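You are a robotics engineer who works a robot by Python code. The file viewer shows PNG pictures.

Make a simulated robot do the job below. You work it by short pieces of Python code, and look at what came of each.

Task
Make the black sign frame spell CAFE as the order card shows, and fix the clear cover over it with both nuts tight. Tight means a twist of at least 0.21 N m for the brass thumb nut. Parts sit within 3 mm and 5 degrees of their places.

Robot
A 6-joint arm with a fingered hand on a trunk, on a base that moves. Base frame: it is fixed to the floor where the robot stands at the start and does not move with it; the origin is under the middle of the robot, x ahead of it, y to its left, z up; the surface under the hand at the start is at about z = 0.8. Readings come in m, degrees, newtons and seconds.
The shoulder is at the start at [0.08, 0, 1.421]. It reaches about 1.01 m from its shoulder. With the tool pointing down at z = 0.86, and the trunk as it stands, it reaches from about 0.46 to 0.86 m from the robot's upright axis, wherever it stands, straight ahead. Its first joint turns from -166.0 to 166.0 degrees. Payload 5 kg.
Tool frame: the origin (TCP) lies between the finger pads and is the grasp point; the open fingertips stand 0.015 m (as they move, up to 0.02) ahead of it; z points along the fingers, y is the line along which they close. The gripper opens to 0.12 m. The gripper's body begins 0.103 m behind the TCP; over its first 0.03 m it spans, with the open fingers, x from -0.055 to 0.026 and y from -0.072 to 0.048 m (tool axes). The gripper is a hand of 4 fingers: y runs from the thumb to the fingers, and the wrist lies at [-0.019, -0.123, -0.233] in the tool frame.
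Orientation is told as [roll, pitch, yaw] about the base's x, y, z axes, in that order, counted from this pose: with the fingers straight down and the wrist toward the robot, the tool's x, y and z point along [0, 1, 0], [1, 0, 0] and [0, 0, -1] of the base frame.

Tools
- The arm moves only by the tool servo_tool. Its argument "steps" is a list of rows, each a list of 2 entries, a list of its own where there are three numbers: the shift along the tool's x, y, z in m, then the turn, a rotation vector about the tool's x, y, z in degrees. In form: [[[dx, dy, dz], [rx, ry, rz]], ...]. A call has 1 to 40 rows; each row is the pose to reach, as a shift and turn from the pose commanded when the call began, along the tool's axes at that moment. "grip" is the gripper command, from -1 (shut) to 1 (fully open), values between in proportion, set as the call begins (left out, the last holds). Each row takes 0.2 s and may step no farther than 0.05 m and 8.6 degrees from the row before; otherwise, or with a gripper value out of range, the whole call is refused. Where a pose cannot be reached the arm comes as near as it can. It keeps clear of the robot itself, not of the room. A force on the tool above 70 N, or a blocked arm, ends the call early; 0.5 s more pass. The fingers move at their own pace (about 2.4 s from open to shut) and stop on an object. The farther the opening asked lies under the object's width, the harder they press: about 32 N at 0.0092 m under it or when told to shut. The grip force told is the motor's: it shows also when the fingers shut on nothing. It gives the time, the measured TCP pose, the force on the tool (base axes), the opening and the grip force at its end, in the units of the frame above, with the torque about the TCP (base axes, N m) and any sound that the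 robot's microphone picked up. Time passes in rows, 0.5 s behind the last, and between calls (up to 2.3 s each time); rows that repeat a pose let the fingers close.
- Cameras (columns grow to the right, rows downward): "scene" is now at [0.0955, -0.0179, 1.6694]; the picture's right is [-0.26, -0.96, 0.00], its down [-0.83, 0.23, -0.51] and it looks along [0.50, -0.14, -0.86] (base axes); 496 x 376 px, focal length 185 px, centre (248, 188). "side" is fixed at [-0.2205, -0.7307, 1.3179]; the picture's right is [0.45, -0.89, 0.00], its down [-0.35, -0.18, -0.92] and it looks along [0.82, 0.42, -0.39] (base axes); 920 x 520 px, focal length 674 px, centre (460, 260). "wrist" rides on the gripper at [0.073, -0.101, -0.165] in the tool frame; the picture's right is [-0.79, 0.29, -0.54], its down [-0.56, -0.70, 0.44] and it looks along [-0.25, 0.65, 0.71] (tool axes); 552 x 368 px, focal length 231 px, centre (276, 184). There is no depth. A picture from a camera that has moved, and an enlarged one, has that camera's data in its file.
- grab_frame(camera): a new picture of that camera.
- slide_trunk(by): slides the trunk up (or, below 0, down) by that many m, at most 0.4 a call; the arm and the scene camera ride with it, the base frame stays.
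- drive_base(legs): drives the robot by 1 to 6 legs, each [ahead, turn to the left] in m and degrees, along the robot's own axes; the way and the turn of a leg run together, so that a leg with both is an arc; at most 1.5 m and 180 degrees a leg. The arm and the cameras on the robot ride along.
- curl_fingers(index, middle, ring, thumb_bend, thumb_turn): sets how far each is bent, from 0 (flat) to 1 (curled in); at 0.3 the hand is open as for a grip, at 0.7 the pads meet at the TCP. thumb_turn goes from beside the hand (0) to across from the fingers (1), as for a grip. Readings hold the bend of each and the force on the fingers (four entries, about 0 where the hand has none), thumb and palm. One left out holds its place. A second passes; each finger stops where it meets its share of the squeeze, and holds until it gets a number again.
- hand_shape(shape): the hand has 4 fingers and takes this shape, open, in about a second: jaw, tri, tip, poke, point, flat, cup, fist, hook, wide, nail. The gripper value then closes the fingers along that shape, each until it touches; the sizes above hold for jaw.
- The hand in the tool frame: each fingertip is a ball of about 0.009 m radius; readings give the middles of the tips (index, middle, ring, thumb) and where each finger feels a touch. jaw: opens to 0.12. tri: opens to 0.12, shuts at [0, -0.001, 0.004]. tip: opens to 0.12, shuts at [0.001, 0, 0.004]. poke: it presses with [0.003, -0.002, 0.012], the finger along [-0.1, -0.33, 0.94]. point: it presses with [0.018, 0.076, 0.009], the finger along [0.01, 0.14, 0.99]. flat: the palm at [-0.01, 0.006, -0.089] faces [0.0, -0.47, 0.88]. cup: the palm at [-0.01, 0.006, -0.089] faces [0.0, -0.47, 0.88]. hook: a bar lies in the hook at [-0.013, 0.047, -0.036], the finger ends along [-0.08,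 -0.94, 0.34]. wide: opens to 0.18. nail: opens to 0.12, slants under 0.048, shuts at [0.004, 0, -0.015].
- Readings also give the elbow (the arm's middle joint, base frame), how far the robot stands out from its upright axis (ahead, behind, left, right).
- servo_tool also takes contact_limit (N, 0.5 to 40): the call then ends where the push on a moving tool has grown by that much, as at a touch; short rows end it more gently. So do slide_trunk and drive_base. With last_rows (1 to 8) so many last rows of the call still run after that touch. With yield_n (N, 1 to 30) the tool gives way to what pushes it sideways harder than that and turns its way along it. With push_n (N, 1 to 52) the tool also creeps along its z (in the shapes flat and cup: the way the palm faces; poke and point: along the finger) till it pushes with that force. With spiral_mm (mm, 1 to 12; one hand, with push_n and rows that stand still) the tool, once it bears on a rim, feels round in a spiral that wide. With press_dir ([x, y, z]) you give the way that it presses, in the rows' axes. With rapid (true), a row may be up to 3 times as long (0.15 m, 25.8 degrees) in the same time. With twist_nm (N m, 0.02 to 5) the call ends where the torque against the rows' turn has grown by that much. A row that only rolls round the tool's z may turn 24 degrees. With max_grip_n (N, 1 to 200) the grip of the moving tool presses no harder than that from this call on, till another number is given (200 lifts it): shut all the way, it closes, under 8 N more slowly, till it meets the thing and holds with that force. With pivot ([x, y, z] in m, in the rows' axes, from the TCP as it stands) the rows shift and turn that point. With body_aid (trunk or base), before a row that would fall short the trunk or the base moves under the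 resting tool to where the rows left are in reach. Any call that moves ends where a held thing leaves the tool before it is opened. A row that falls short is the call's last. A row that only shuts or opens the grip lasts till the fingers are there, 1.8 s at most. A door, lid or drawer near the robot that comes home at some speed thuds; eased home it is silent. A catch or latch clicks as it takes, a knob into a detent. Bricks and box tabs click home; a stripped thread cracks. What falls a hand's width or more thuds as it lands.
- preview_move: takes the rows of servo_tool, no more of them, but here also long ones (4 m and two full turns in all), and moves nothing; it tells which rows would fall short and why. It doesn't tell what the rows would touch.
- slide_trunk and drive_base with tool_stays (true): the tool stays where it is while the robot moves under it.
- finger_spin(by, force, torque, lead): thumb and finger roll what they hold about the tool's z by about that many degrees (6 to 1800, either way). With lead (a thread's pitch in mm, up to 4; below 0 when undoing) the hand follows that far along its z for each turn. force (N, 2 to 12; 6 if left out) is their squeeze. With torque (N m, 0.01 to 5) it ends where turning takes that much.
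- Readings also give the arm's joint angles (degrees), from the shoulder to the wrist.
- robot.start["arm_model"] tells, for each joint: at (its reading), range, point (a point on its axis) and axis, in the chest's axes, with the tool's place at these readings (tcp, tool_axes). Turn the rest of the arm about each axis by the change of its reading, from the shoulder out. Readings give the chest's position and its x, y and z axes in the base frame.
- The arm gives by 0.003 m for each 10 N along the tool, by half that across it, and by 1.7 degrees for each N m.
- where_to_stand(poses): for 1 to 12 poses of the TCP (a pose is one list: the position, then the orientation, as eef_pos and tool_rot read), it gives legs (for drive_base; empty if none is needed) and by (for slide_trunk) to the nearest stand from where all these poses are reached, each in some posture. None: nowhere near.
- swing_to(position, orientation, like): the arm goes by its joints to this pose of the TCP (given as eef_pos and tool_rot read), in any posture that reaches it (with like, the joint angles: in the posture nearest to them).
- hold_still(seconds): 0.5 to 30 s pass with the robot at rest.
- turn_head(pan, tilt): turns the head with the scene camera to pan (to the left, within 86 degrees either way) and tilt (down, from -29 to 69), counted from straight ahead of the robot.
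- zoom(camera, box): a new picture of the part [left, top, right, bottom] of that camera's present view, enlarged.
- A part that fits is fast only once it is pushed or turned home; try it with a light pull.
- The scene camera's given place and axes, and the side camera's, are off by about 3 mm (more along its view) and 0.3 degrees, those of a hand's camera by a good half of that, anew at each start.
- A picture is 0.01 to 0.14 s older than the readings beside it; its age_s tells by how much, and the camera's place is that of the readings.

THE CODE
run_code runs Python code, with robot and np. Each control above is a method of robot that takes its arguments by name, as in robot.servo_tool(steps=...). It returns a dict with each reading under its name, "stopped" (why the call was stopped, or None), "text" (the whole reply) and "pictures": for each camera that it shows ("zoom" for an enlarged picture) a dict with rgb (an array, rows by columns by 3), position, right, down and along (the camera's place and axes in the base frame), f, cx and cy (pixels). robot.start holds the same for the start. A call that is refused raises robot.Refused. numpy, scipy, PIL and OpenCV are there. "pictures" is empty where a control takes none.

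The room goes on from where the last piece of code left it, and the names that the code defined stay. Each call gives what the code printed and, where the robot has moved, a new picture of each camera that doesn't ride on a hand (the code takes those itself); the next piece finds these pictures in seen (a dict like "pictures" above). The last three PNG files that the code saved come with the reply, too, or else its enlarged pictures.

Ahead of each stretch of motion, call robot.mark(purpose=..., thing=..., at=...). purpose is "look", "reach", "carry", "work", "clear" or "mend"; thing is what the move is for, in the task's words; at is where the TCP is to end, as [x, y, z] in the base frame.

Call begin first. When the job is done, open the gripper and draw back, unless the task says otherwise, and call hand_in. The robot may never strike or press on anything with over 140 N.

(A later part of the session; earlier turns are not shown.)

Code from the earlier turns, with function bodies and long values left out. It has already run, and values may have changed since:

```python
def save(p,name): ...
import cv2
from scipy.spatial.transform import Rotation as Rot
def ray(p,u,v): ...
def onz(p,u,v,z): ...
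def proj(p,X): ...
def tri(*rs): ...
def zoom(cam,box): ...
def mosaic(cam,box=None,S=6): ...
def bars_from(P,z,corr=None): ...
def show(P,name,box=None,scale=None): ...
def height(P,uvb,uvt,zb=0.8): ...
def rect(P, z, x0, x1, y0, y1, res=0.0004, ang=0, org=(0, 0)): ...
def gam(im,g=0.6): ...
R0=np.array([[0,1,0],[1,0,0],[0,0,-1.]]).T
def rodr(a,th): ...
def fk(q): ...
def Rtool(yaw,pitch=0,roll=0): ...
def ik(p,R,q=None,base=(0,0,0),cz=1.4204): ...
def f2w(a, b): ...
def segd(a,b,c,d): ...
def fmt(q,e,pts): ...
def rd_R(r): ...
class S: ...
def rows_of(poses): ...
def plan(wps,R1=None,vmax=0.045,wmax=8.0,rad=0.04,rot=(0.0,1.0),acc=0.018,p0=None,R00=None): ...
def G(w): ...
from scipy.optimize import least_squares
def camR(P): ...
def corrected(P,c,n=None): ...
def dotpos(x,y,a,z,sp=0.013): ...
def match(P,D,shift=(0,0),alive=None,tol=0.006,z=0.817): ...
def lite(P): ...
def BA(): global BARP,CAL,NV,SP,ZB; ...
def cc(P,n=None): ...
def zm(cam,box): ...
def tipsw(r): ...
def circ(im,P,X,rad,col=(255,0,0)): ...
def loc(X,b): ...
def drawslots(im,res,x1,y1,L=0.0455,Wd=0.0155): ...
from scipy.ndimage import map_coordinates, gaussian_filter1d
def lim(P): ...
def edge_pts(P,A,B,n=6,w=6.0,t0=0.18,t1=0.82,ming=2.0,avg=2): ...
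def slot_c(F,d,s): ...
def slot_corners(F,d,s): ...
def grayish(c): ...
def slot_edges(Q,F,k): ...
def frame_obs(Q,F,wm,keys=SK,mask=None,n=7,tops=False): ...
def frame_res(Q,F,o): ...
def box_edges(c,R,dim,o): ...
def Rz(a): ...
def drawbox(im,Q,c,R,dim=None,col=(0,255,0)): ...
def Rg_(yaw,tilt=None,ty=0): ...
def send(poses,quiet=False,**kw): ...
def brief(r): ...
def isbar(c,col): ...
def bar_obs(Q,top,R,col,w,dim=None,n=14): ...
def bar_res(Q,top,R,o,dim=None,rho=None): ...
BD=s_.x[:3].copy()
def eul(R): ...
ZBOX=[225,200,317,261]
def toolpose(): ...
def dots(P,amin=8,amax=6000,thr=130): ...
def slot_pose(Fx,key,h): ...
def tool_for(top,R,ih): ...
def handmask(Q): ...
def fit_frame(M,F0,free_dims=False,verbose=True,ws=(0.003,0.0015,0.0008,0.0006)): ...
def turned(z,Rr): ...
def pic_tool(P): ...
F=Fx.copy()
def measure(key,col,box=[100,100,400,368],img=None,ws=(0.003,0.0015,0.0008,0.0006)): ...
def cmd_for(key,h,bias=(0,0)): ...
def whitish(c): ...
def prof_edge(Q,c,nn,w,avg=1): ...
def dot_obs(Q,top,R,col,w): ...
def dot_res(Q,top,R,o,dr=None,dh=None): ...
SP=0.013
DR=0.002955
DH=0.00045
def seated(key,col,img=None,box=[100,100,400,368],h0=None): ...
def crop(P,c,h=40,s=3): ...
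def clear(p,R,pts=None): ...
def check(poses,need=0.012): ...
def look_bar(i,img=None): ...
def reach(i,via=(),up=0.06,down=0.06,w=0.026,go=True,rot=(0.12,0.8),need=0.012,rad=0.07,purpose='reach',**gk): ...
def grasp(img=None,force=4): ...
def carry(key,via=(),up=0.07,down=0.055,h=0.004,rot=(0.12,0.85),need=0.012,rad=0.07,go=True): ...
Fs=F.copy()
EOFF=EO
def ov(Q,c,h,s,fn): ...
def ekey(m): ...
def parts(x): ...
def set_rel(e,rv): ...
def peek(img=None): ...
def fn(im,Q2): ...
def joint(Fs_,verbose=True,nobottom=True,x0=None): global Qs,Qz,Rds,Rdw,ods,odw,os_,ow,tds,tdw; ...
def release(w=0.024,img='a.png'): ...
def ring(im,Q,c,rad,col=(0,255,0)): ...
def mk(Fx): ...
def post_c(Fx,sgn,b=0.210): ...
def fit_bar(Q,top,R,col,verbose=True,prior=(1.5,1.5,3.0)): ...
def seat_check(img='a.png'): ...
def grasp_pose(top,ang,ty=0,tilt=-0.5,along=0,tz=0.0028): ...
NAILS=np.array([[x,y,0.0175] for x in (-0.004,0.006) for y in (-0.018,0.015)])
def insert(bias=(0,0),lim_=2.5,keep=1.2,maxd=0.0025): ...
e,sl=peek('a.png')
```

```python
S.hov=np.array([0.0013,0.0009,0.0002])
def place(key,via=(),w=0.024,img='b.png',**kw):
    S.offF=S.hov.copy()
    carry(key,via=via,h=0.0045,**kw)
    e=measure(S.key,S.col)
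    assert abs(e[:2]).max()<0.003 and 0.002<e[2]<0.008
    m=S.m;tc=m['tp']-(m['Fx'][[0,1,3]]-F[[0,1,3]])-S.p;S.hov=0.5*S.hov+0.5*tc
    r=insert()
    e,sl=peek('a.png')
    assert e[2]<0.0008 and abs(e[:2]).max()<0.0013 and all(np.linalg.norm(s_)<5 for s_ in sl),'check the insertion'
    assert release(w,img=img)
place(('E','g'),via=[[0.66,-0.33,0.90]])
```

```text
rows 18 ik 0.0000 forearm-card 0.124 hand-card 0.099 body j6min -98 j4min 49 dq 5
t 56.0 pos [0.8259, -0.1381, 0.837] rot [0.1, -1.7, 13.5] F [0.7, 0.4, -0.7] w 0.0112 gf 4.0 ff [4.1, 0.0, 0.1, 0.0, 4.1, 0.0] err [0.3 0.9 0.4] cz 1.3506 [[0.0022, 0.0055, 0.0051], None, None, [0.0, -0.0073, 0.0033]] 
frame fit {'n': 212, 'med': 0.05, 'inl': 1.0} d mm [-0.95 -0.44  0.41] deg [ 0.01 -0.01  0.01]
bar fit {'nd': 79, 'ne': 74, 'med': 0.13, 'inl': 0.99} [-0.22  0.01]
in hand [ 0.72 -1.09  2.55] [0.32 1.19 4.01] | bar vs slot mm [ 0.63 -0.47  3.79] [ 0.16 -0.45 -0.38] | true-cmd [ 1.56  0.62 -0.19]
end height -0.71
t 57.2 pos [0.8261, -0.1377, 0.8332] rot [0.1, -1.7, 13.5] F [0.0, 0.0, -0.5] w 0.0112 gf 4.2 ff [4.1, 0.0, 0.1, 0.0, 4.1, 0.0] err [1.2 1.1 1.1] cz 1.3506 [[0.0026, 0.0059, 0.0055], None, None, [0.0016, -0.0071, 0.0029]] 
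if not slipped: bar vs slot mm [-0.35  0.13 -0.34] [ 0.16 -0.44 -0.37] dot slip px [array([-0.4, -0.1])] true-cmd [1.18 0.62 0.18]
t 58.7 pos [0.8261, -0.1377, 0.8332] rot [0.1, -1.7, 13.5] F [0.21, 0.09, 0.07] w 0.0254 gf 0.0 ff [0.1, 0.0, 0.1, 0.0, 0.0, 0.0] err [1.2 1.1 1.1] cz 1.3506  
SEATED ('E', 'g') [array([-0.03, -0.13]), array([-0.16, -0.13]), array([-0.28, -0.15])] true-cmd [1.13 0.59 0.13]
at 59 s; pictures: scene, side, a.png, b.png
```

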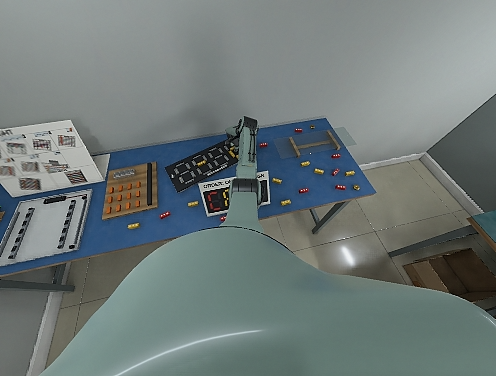

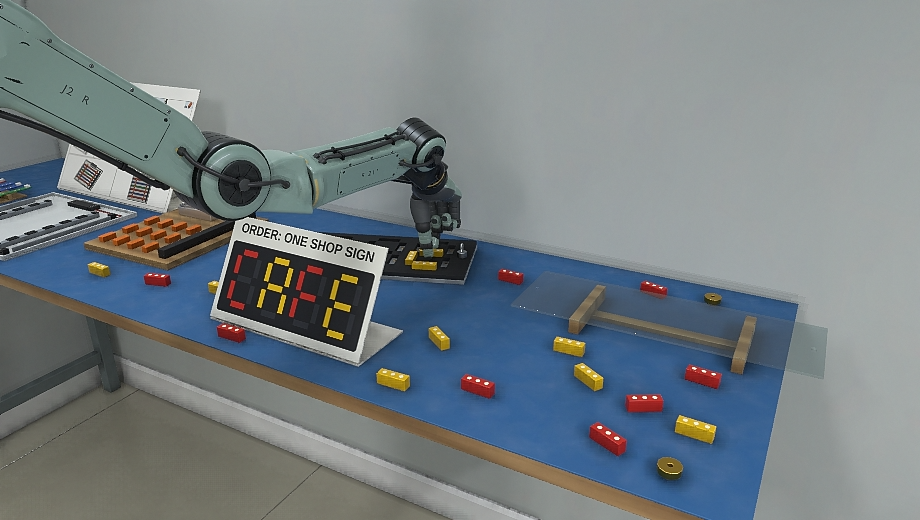

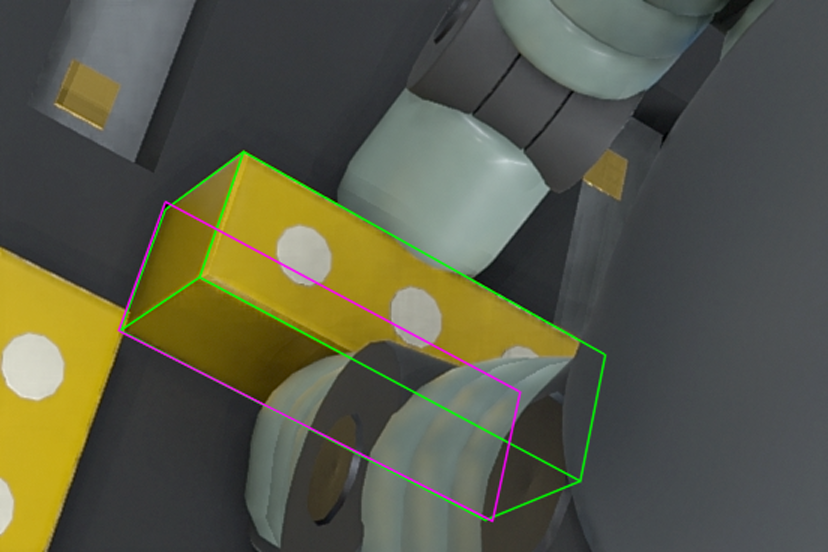

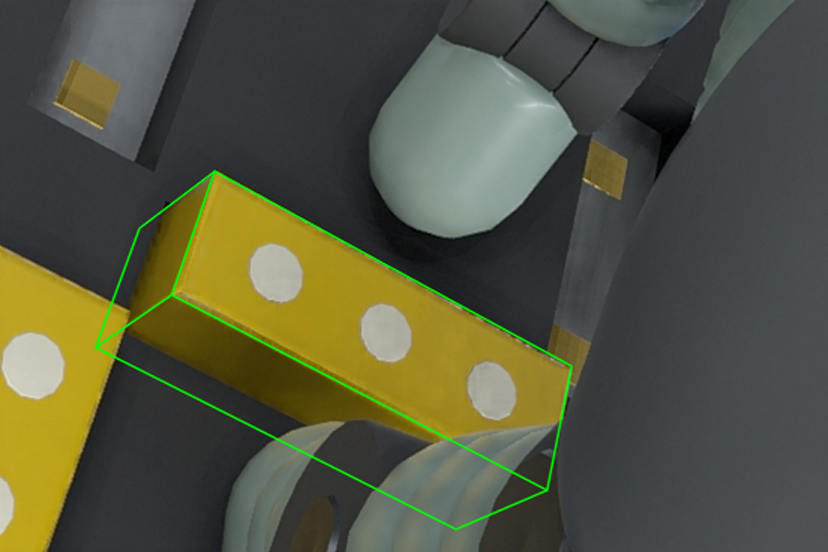

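```python
S.off=np.array([-0.0006,0.0,0.0002])
def fetch(i,via=(),**kw):
    S.off=S.offB.copy()
    reach(i,via=via,**kw)
    d=look_bar(i);assert abs(d).max()<0.004
    S.offB=S.offB-0.4*d
    grasp()
S.offB=np.array([-0.0006,0.0,0.0003])
fetch(3,via=[[0.67,-0.36,0.90]])
place(('F','e'),via=[[0.66,-0.33,0.90]])
```

```text
rows 19 ik 0.0000 forearm-card 0.130 hand-card 0.106 cam j6min -80 j4min 52 dq 6
t 62.9 pos [0.4372, -0.5934, 0.8192] rot [0.0, -0.6, -27.5] F [-0.2, -0.5, -0.4] w 0.0266 gf 0.2 ff [0.0, 0.0, 0.1, 0.0, 0.0, 0.0] err [ 0.6 -0.6  0.5] cz 1.3506  
bar fit {'nd': 108, 'ne': 77, 'med': 0.19, 'inl': 0.92} [-0.01 -0.15]
to grasp pose mm [-0.06 -0.05  0.07] dyaw -0.08 true-cmd [-0.54  0.05  0.23]
t 64.4 pos [0.4374, -0.5936, 0.8193] rot [-0.1, -0.6, -27.5] F [0.19, 0.03, 0.09] w 0.0096 gf 3.5 ff [3.7, 0.0, 0.0, 0.0, 3.7, 0.0] err [ 0.8 -0.8  0.6] cz 1.3506 [[0.0012, 0.0079, 0.0049], None, None, [0.0004, -0.0076, 0.0035]] 
bar fit {'nd': 78, 'ne': 58, 'med': 0.14, 'inl': 0.94} [ 0.04 -0.27]
in hand [ 0.92 -0.42  2.51] [0.42 1.99 3.42] world [ 0.437  -0.5917  0.8162] [  0.24   1.34 -24.12] bar yaw -25.3
rows 20 ik 0.0000 forearm-card 0.113 hand-card 0.070 body j6min -98 j4min 58 dq 8
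t 68.9 pos [0.7516, -0.0226, 0.8379] rot [-0.3, -1.8, -75.5] F [-1.0, 0.1, 0.0] w 0.0095 gf 4.0 ff [3.7, 0.0, 0.0, 0.1, 3.5, 0.0] err [-0.6  0.5  0.8] cz 1.3506 [[0.0017, 0.0072, 0.0045], None, None, [0.0005, -0.0072, 0.004]] 
frame fit {'n': 282, 'med': 0.06, 'inl': 1.0} d mm [-1.95 -0.55  0.95] deg [-0.05 -0.04 -0.03]
bar fit {'nd': 65, 'ne': 68, 'med': 0.15, 'inl': 0.87} [-0.12 -0.87]
in hand [ 1.7  -0.86  2.  ] [1.13 2.33 1.82] | bar vs slot mm [-1.25  0.41  4.96] [ 0.65  0.55 -1.55] | true-cmd [ 0.63  1.25 -0.03]
end height -0.08
STOP: stopped in row 4: the force on the tool changed by as much as was asked; the commanded pose now lies on the row's line, as far along as the tool got
t 70.5 pos [0.7531, -0.0245, 0.8351] rot [-0.4, -1.8, -74.4] F [0.2, -0.9, 0.7] w 0.0095 gf 4.1 ff [3.8, 0.0, 0.0, 0.1, 3.7, 0.0] err [ 0.8 -0.1  0.3] cz 1.3505 [[0.0018, 0.0067, 0.0048], None, None, [0.001, -0.0064, 0.0044]] 
if not slipped: bar vs slot mm [ 0.74 -0.07  1.82] [ 0.64  0.54 -0.32] dot slip px [] true-cmd [ 0.84  0.49 -0.88]
Traceback (most recent call last):
  File "code56", line 10, in <module>
    place(('F','e'),via=[[0.66,-0.33,0.90]])
    ~~~~~^^^^^^^^^^^^^^^^^^^^^^^^^^^^^^^^^^^
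  File "code55", line 10, in place
    assert e[2]<0.0008 and abs(e[:2]).max()<0.0013 and all(np.linalg.norm(s_)<5 for s_ in sl),'check the insertion'
           ^^^^^^^^^^^^^^^^^^^^^^^^^^^^^^^^^^^^^^^^^^^^^^^^^^^^^^^^^^^^^^^^^^^^^^^^^^^^^^^^^^
AssertionError: check the insertion
at 70 s; pictures: scene, side, a.png
```

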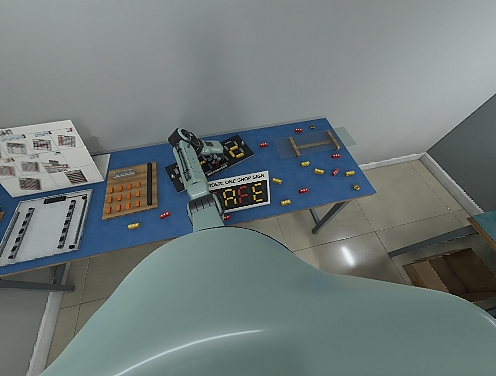

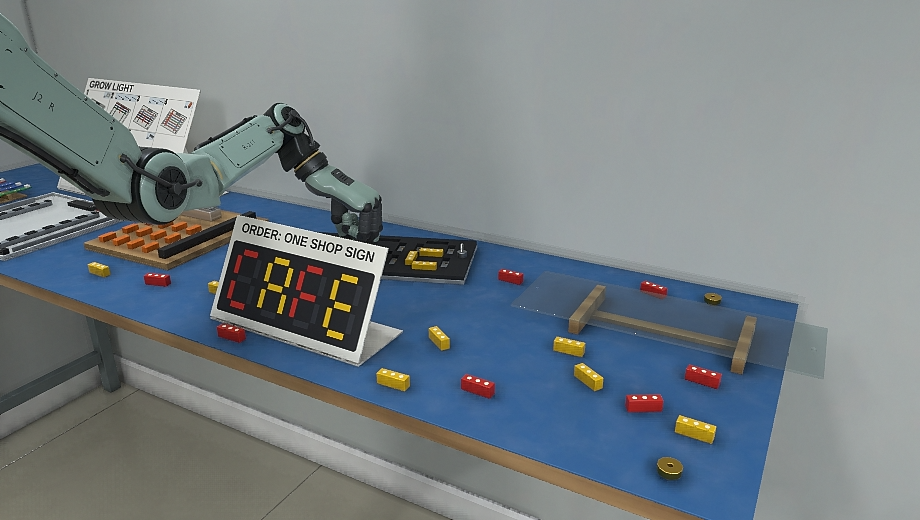

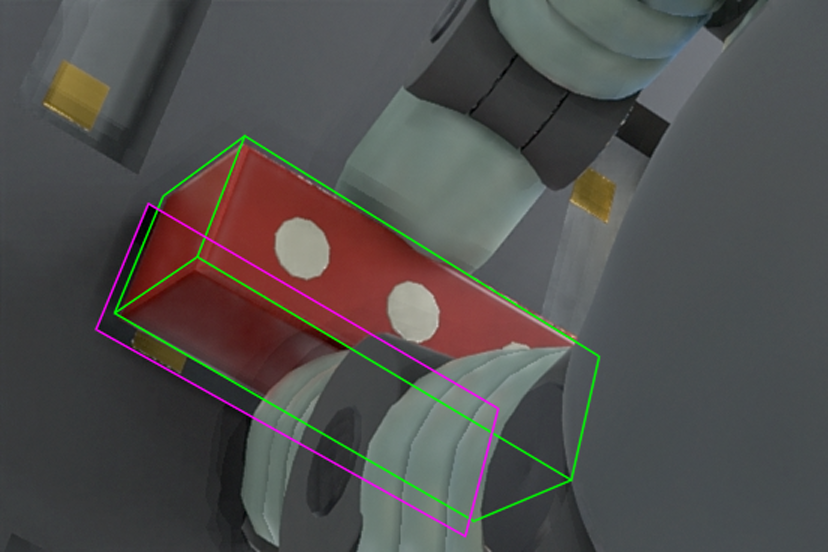

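```python
zh=S.m['z'];Qh=S.m['Qz']
def dbg(Q,top,Rb,o,name):
    im=gam(Q['rgb'],0.6).copy();s=4;im=cv2.resize(im[70:290,60:410],None,fx=s,fy=s,interpolation=cv2.INTER_CUBIC)
    Q2=dict(Q);Q2['f']=Q['f']*s;Q2['cx']=(Q['cx']-60)*s;Q2['cy']=(Q['cy']-70)*s
    drawbox(im,Q2,top-Rb[:,2]*BD[2]/2,Rb)
    for m in o: cv2.circle(im,(int((m[3]-60)*s),int((m[4]-70)*s)),3,(255,255,0),-1)
    show(im,name)
top,Rb,o=fit_bar(Qh,S.m['top'],S.m['Rb'],'R');dbg(Qh,top,Rb,o,'a.png')
print(eul(R0@S.m['tR'].T@Rb))
```

```text
bar fit {'nd': 65, 'ne': 63, 'med': 0.16, 'inl': 0.85} [-0.12 -0.89]
[1.14 2.35 1.78]
at 70 s; pictures: a.png
```

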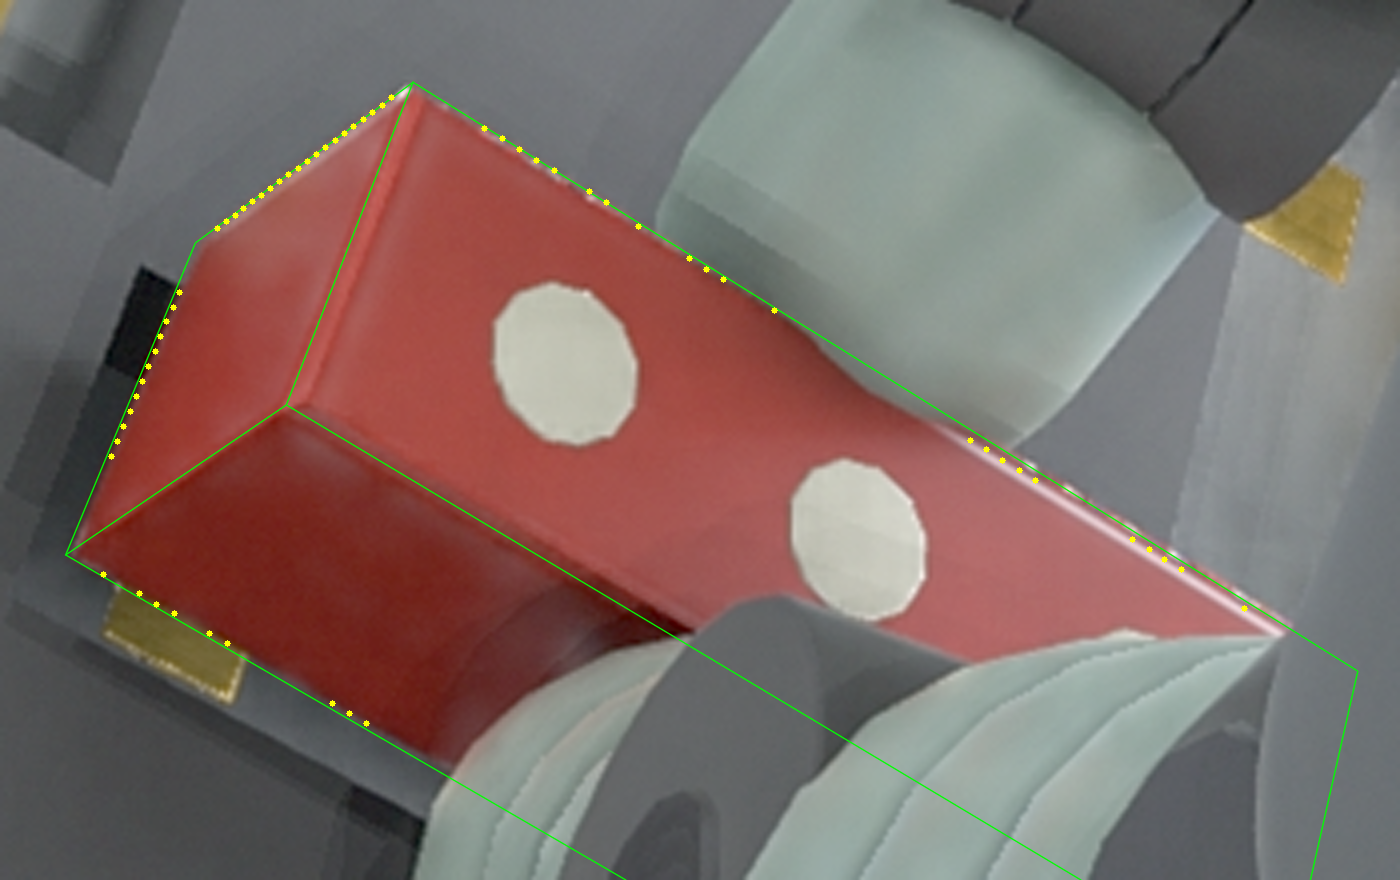

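```python
def isbar(c,col):
    r_,g_,b_=c
    return (r_>1.55*b_+6 and g_>1.25*b_ and r_>=g_*0.95) if col=='Y' else (r_>1.5*g_ and r_>1.45*b_ and g_<1.45*b_+6)
def bar_obs(Q,top,R,col,w,dim=None,n=14):
    dim=BD if dim is None else dim;c=top-R[:,2]*dim[2]/2;o=[];cu=proj(Q,c);im=lim(Q);ss=np.arange(-5,4.1,0.5)
    for a,b,sil in box_edges(c,R,dim,Q['position']):
        if not sil: continue
        A,B=c+R@(a*dim/2),c+R@(b*dim/2);L=np.linalg.norm(A-B);m_=0.0016/L
        for t,u,v,nx,ny,g,c0,c1 in edge_pts(Q,A,B,int(n*L/0.016),w,m_,1-m_,ming=2.0):
            if (u-cu[0])*nx+(v-cu[1])*ny<0: nx,ny,c0,c1=-nx,-ny,c1,c0
            green=c1[1]>c1[0]*1.04 and c1[1]>c1[2]*1.0 and c1[1]>55
            bl=map_coordinates(im[...,2],[v+ss*ny-0.5,u+ss*nx-0.5],order=1)
            glare=bl.max()>max(bl[0],bl[-1])+14
            if isbar(c0,col) and not isbar(c1,col) and not green and not glare: o.append(np.r_[a+(b-a)*t,u,v,nx,ny])
    return np.array(o).reshape(-1,7)
def fit_bar(Q,top,R,col,verbose=True,prior=(0.08,1.5,3.0),nobottom=False):
    lim(Q);D=[d for thr in (100,125,150) for d in dots(Q,amin=60,amax=9000,thr=thr) if d[2]==col]
    def dp(top,R): return np.array([top+R@[0,k*SP,DH] for k in (-1,0,1)])
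    U=proj(Q,dp(top,R));ob=[];dist=np.linalg.norm(top-Q['position']);px=Q['f']/dist/1000
    for d in D:
        e=np.linalg.norm(U-d[:2],axis=1)
        if e.min()<5.5*px: ob.append((e.argmin(),d[0],d[1]))
    ob=np.array(ob).reshape(-1,3);Ri=R.copy();ti=top.copy()
    def pose(x): return ti+x[:3],Ri@Rot.from_rotvec(x[3:6]).as_matrix()
    x=np.zeros(8);o=od=None
    for it,w in enumerate((0,1.6*px,1.2*px,0.7*px,max(0.4*px,2.5),max(0.4*px,2.5))):
        if it:
            o=bar_obs(Q,*pose(x),col,w,n=20);od=dot_obs(Q,*pose(x),col,w)
            if nobottom: o=o[o[:,2]>-0.9]
            off=np.array([EOFF.get(ekey(m),0) for m in o])*px;wt=np.array([0.4 if m[2]>0.999 else 1 for m in o])
        def rs(x):
            t,Rr=pose(x)
            a=[(proj(Q,dp(t,Rr)[ob[:,0].astype(int)])-ob[:,1:]).ravel()] if not it else [dot_res(Q,t,Rr,od,DR,DH)+x[6],(bar_res(Q,t,Rr,o)-off+x[7])*wt]
            pr=np.r_[x[:3]/0.004*0.3,x[3:6]/np.radians(prior)*(0.4 if it else 3),x[6:]*[1,8]]
            return np.concatenate(a+[pr/4]*16)
        s_=least_squares(rs,x,x_scale=[1e-3]*3+[0.02]*3+[1,1],loss='cauchy' if it>2 else 'soft_l1',f_scale=0.5 if it>2 else 3);x=s_.x
    f_=s_.fun[:-128];q=dict(nd=len(od),ne=len(o),med=round(float(np.median(abs(f_))),2),inl=round(float(np.mean(abs(f_)<0.6)),2))
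    if verbose: print('bar fit',q,np.round(x[6:],2))
    S.bq=q;assert q['nd']>30 and q['ne']>(5 if nobottom else 20) and q['inl']>0.75,'poor bar fit'
    return (*pose(x),o)
m=S.m
for pr in (0.08,0.3,1.5):
    top,Rb,o=fit_bar(Qh,m['tp']+m['tR']@S.ih0[0],m['tR']@S.ih0[1],'R',prior=(pr,1.5,3));print(np.round(m['tR'].T@(top-m['tp'])*1e3,2),eul(R0@m['tR'].T@Rb))
S.ih=S.ih0
measure(S.key,'R')
dbg(S.m['Qz'],S.m['top'],S.m['Rb'],bar_obs(S.m['Qz'],S.m['top'],S.m['Rb'],'R',2.5,n=20),'a.png')
```

```text
bar fit {'nd': 66, 'ne': 59, 'med': 0.19, 'inl': 0.99} [-0.21 -0.  ]
[ 1.51 -0.54  2.41] [0.49 1.65 1.88]
bar fit {'nd': 66, 'ne': 56, 'med': 0.2, 'inl': 0.99} [-0.16 -0.02]
[ 1.44 -0.43  2.62] [0.72 1.74 1.98]
bar fit {'nd': 66, 'ne': 56, 'med': 0.21, 'inl': 0.99} [-0.14 -0.02]
[ 1.41 -0.39  2.68] [0.79 1.76 2.01]
frame fit {'n': 286, 'med': 0.06, 'inl': 1.0} d mm [ 0.36  0.16 -0.52] deg [ 0.05 -0.06 -0.  ]
bar fit {'nd': 70, 'ne': 42, 'med': 0.16, 'inl': 0.98} [-0.13  0.01]
in hand [ 1.38 -1.08  2.01] [0.51 0.61 3.21] | bar vs slot mm [ 1.   -0.57  1.81] [-0.03 -1.17  1.07] | true-cmd [ 0.84  0.48 -0.88]
at 70 s; pictures: a.png
```

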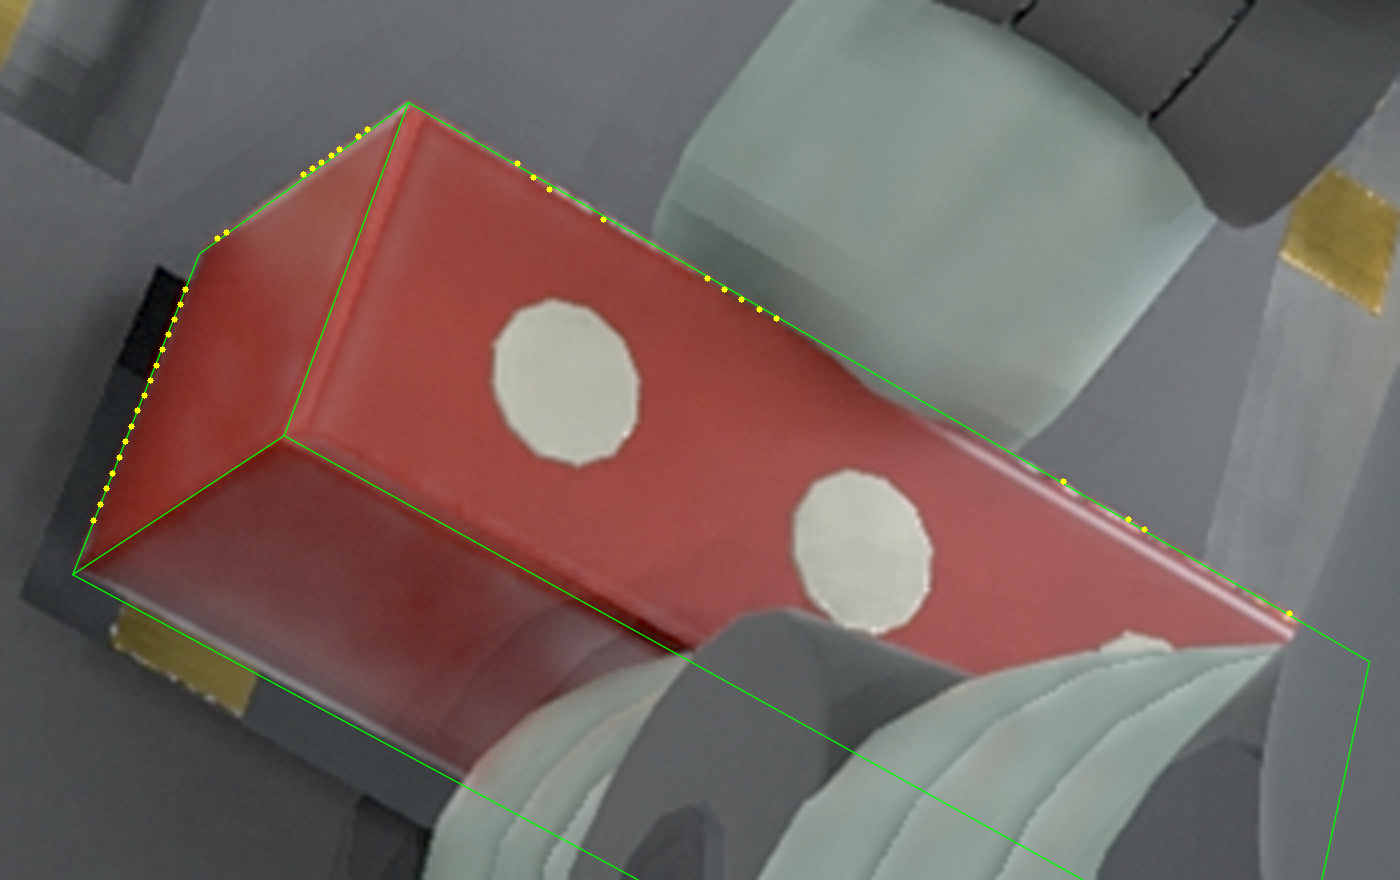

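```python
S.neu=np.array([0.0010,0.0007])
def insert(bias=(0,0),lim_=2.5,keep=1.2,maxd=0.0025,mix=0.85):
    m=S.m;td,Rd=slot_pose(m['Fx'],S.key,0)
    tc=m['tp']-(m['Fx'][[0,1,3]]-F[[0,1,3]])-m['p'];adj=np.r_[mix*(tc[:2]-S.neu),0]
    rv=Rot.from_matrix(Rd.T@m['tR']@S.ih[1]).as_rotvec(degrees=True)
    left=np.r_[np.clip(rv[0],-0.6*keep,0.6*keep),np.clip(rv[1],-keep,keep),np.clip(rv[2],-0.15,0.15)]
    Rb=Rd@Rot.from_rotvec(left,degrees=True).as_matrix()
    def at(h):
        top=td-[0,0,BD[2]]+Rd@[bias[0],bias[1],h]+Rb[:,2]*BD[2];pt,Rt=tool_for(top,Rb,S.ih)
        return (m['p']+pt-m['tp']+adj,Rt@m['tR'].T@m['R']),(pt+NAILS@Rt.T)[:,2].min()-m['Fx'][3]
    hend=max(-at(0)[1]+0.0003,-maxd);h0=m['e'][2]
    hs=[min(max(h0,0.0024),0.0036),0.0022,0.0008]+([hend] if hend<0.0005 else [])
    print('end height',round(hend*1e3,2))
    return send([at(h)[0] for h in hs],contact_limit=lim_)
def peek(img=None):
    M=mosaic('wrist',[100,100,400,368],S=3);Q,Fx,Rr,o,rr=fit_frame(M,F,verbose=False);z=zm('wrist',ZBOX);Qz=turned(z,Rr)
    tp,tR=pic_tool(z);piv=np.array(S.r['eef_pos']);tp=piv+Rr@(tp-piv);tR=Rr@tR
    top,Rb=tp+tR@S.ih[0],tR@S.ih[1];td,Rd=slot_pose(Fx,S.key,0)
    e=Rd.T@(top-Rb[:,2]*BD[2]-(td-[0,0,BD[2]]))
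    U=proj(Qz,np.array([top+Rb@[0,k*SP,DH] for k in (-1,0,1)]));sl={}
    for thr in (100,125,150):
        for d in dots(Qz,amin=60,amax=9000,thr=thr):
            ee=np.linalg.norm(U-d[:2],axis=1)
            if d[2]==S.col and ee.min()<40: sl[ee.argmin()]=np.round(d[:2]-U[ee.argmin()],1)
    sl=list(sl.values())
    tc=tp-(Fx[[0,1,3]]-F[[0,1,3]])-S.p;S.offF=tc.copy()
    print('inserted: bar vs slot mm',np.round(e*1e3,2),eul(Rd.T@Rb),'dot slip px',sl,'true-cmd',np.round(tc*1e3,2))
    if img:
        im=gam(z['rgb'],0.75).copy();drawbox(im,Qz,top-Rb[:,2]*BD[2]/2,Rb)
        C=proj(Qz,slot_corners(Fx,*S.key));cv2.polylines(im,[np.round((C-0.5)*16).astype(np.int32)],True,(255,0,255),1,cv2.LINE_AA,4);show(im,img,scale=1.5)
    return e,sl
set_rel([1.1,-0.5,1.8],[0,-0.7,0.65])
robot.mark(purpose='mend',thing='red bar',at=list(map(float,S.p-[0,0,0.002])))
r=insert(mix=0.5);e,sl=peek('a.png')
```

```text
end height -0.1
t 71.6 pos [0.7538, -0.0231, 0.8335] rot [-0.3, -1.7, -74.7] F [0.6, 0.2, 0.4] w 0.0095 gf 4.2 ff [3.6, 0.0, 0.0, 0.0, 3.6, 0.1] err [1.5 0.2 0.6] cz 1.3506 [[0.0018, 0.0077, 0.0053], None, None, [0.0007, -0.0063, 0.0046]] 
inserted: bar vs slot mm [ 0.08  0.62 -0.43] [-0.   -0.7   0.16] dot slip px [array([-5.5,  2.5])] true-cmd [ 1.49  0.74 -1.22]
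at 72 s; pictures: scene, side, a.png
```

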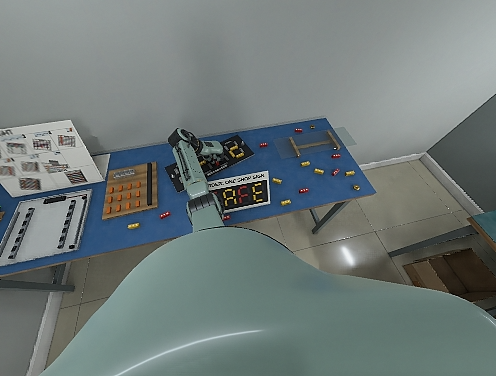

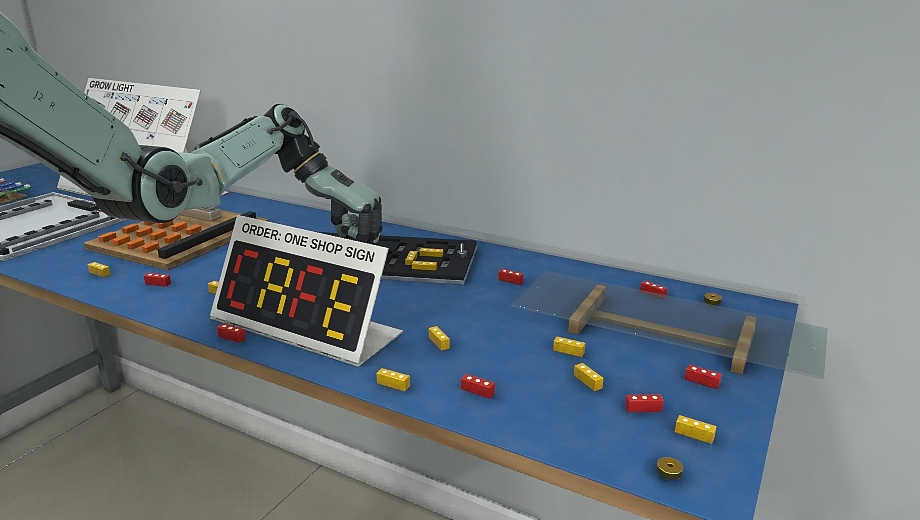

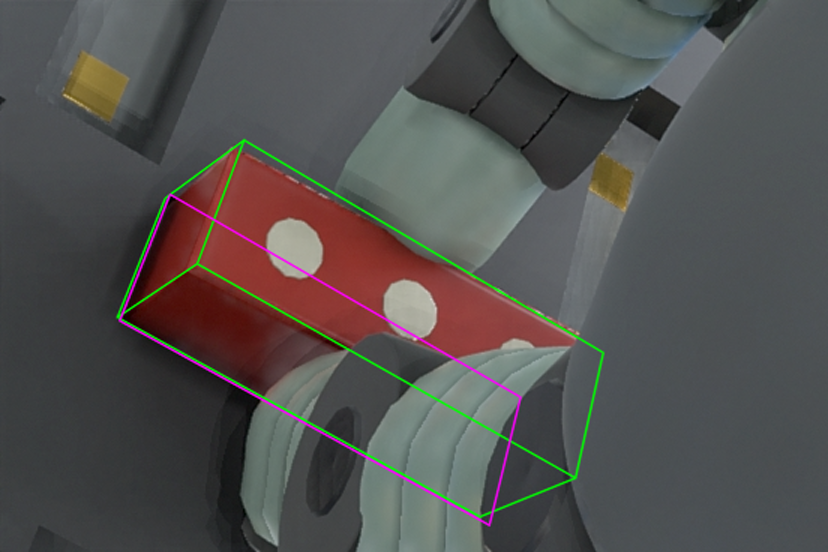

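```python
def ends():
    M=mosaic('wrist',[100,100,400,368],S=3);Q,Fx,Rr,o,rr=fit_frame(M,F,verbose=False);z=zm('wrist',ZBOX);Qz=turned(z,Rr)
    tp,tR=pic_tool(z);piv=np.array(S.r['eef_pos']);tp=piv+Rr@(tp-piv);tR=Rr@tR
    top,Rb,o=fit_bar(Qz,tp+tR@S.ih[0],tR@S.ih[1],S.col,prior=(3,1.5,1.5),nobottom=True)
    td,Rd=slot_pose(Fx,S.key,0);print(eul(Rd.T@Rb))
    for sy in (-1,1): print('end',sy,np.round(Rd.T@(top+Rb@[0,sy*0.022,-BD[2]]-td+[0,0,BD[2]])*1e3,2))
    dbg(Qz,top,Rb,o,'a.png')
ends()
```

```text
bar fit {'nd': 74, 'ne': 40, 'med': 0.14, 'inl': 0.99} [-0.11 -0.  ]
[-4.   -0.11  0.06]
end -1 [  0.07 -22.42   0.58]
end 1 [ 0.03 21.47 -2.49]
at 72 s; pictures: a.png
```

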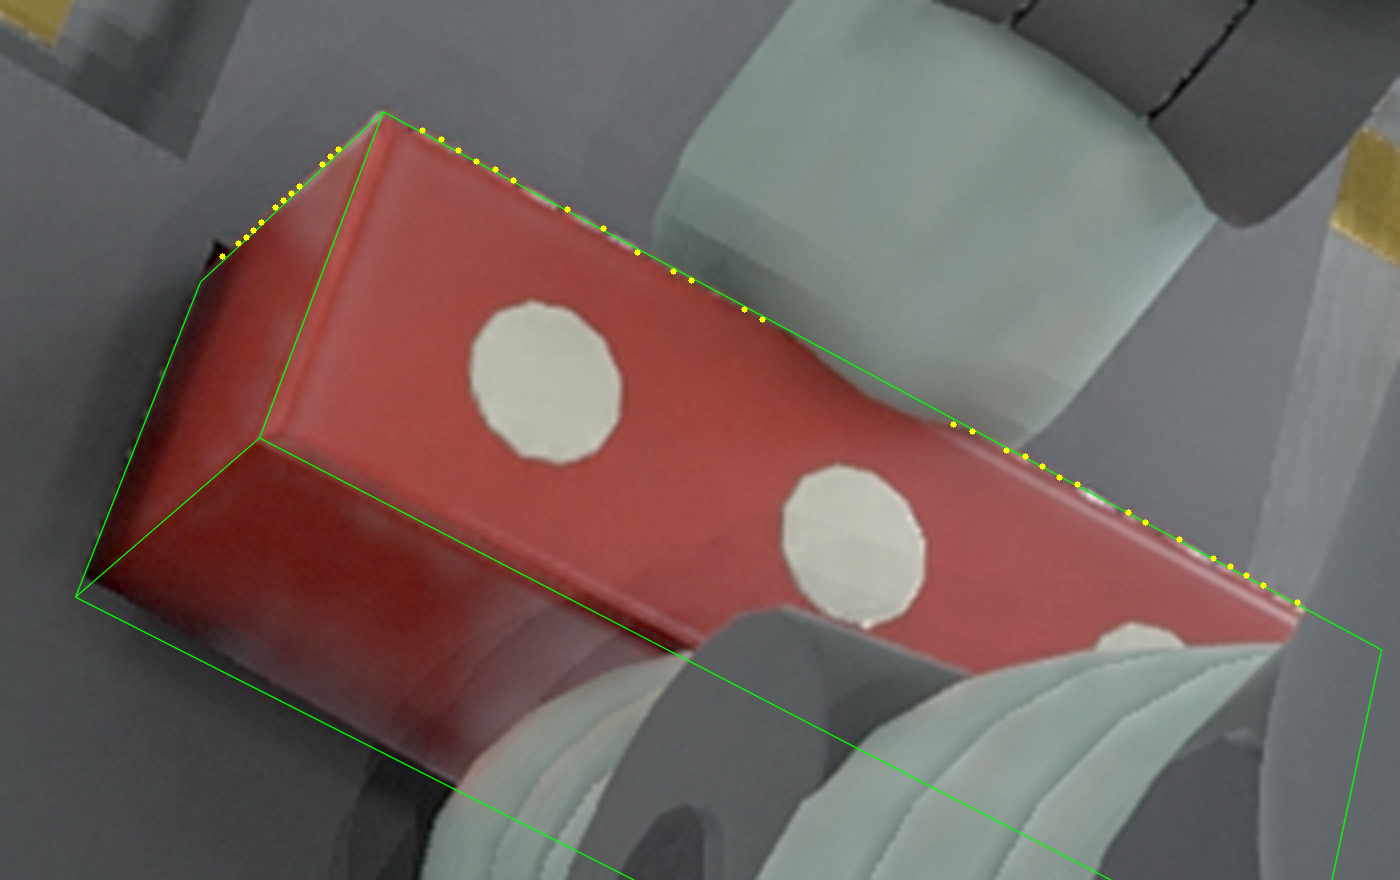

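```python
Rd=slot_pose(F,S.key,0)[1];p0=S.p+Rd@[0,-0.0002,0]
r=send([(p0+[0,0,0.0018],S.R),(p0+[0,0,0.0018],S.R),(p0+[0,0,0.0008],S.R),(p0,S.R)],contact_limit=2.5)
ends()
```

```text
t 72.6 pos [0.7525, -0.0239, 0.8335] rot [-0.3, -1.7, -74.7] F [2.2, 1.7, 1.6] w 0.0095 gf 4.2 ff [3.4, 0.0, 0.0, 0.0, 4.0, 0.1] err [ 0.4 -0.5  0.6] cz 1.3506 [[0.002, 0.007, 0.0048], None, None, [0.0009, -0.008, 0.0042]] 
bar fit {'nd': 74, 'ne': 46, 'med': 0.14, 'inl': 1.0} [-0.12 -0.  ]
[-3.6  -0.08 -0.6 ]
end -1 [ -0.34 -22.86   0.96]
end 1 [ 0.12 21.05 -1.81]
at 73 s; pictures: scene, side, a.png
```

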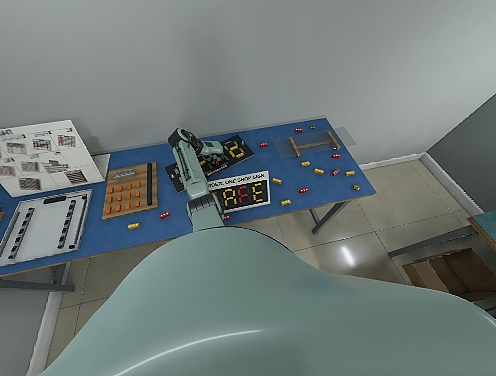

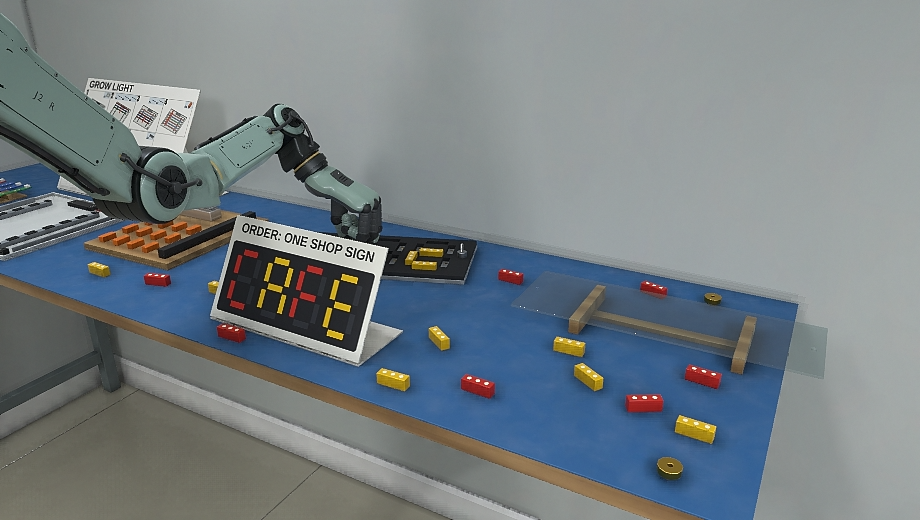

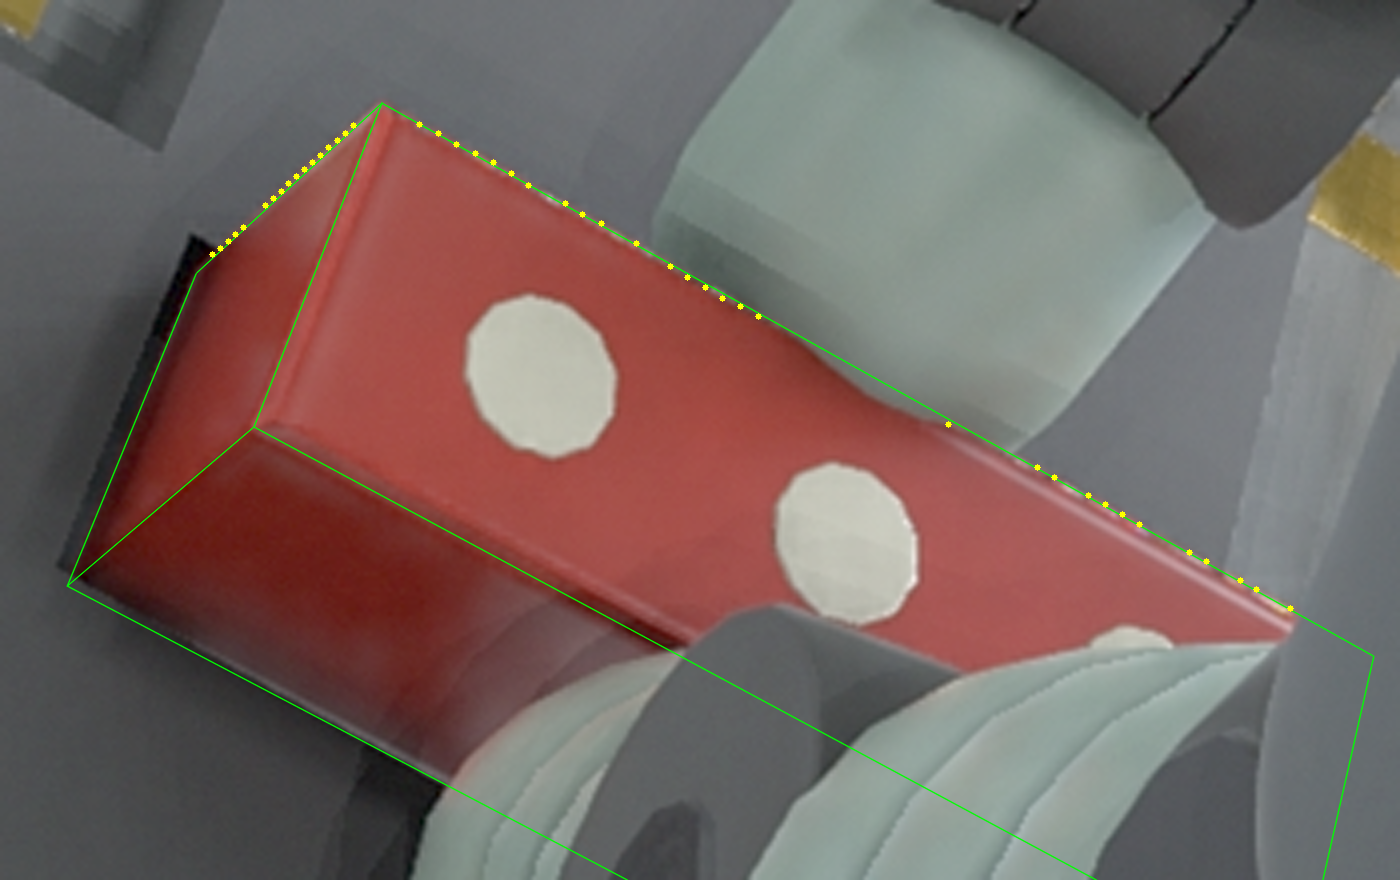

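```python
p0=S.p+Rd@[0.0003,0.0012,0]
r=send([(p0+[0,0,0.0002],S.R),(p0,S.R)])
ends()
```

```text
t 73.1 pos [0.7538, -0.0234, 0.8329] rot [-0.4, -1.8, -74.8] F [0.6, 1.0, 1.5] w 0.0095 gf 3.8 ff [3.3, 0.0, 0.1, 0.0, 4.7, 0.0] err [ 0.4 -0.1 -0. ] cz 1.3506 [[0.0022, 0.0069, 0.0045], None, None, [0.0007, -0.0093, 0.0062]] 
bar fit {'nd': 74, 'ne': 38, 'med': 0.14, 'inl': 1.0} [-0.13 -0.01]
[-4.26  0.48 -0.1 ]
end -1 [  0.1  -22.46   0.5 ]
end 1 [ 0.15 21.42 -2.77]
at 73 s; pictures: scene, side, a.png
```

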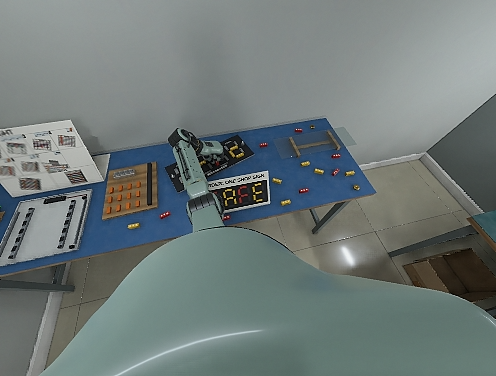

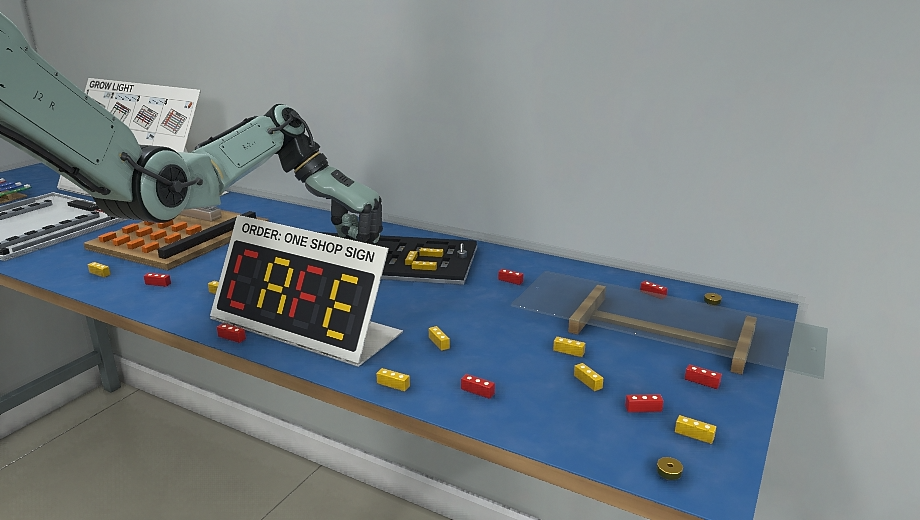

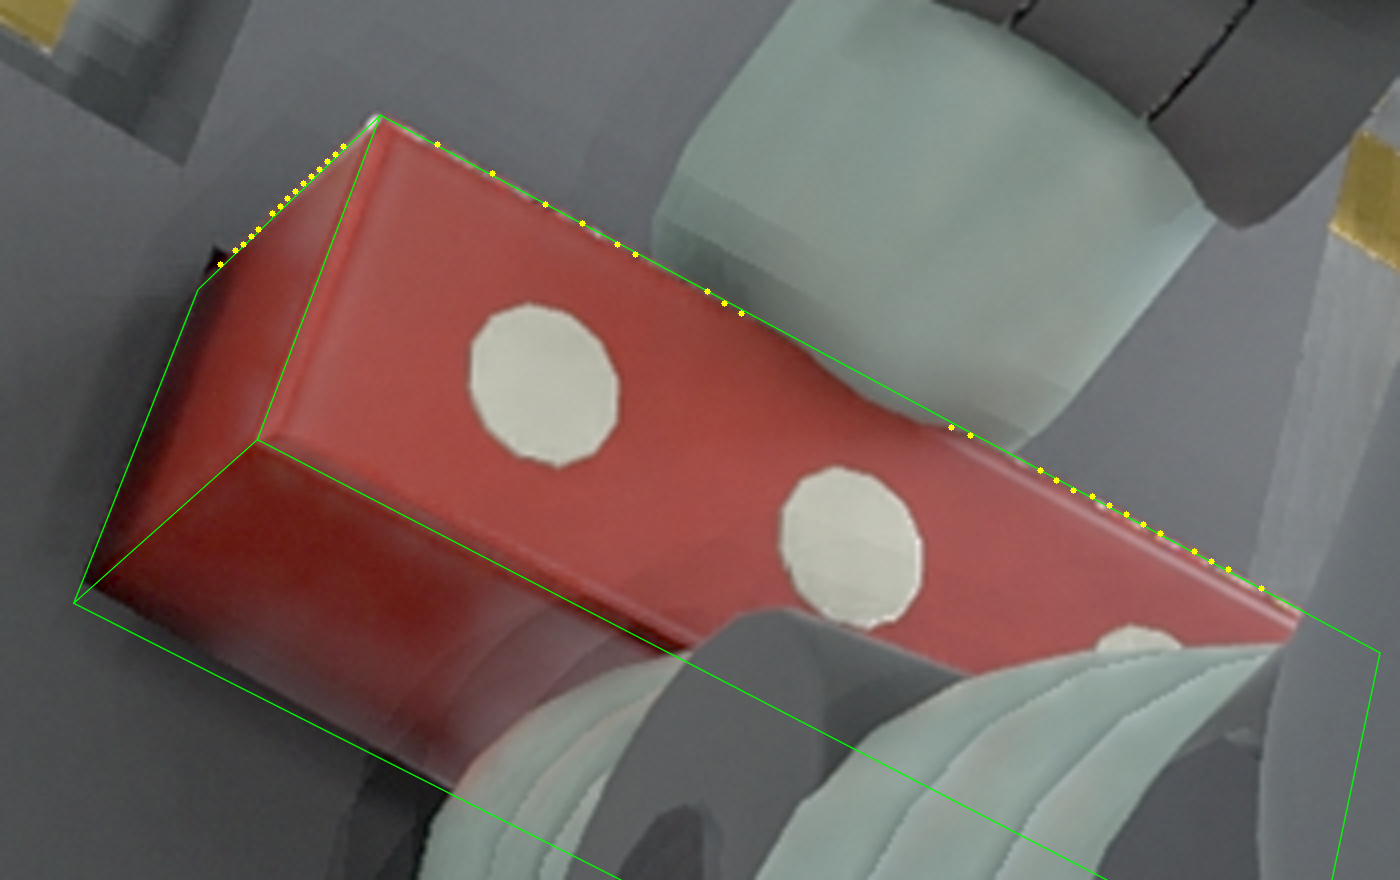

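```python
release(img='a.png')
```

```text
t 74.8 pos [0.7538, -0.0238, 0.8328] rot [-0.4, -1.7, -74.9] F [0.29, -0.17, 1.39] w 0.0258 gf 0.1 ff [0.0, 0.0, 0.0, 0.1, 1.9, 0.0] err [ 0.4 -0.5 -0.1] cz 1.3506 [None, None, None, [0.0045, -0.0281, 0.0147]] 
SEATED ('F', 'e') [array([-0.23, -0.03]), array([-0.19, -0.03]), array([-0.21, -0.01])] true-cmd [ 0.52  0.07 -1.51]
at 75 s; pictures: scene, side, a.png
```

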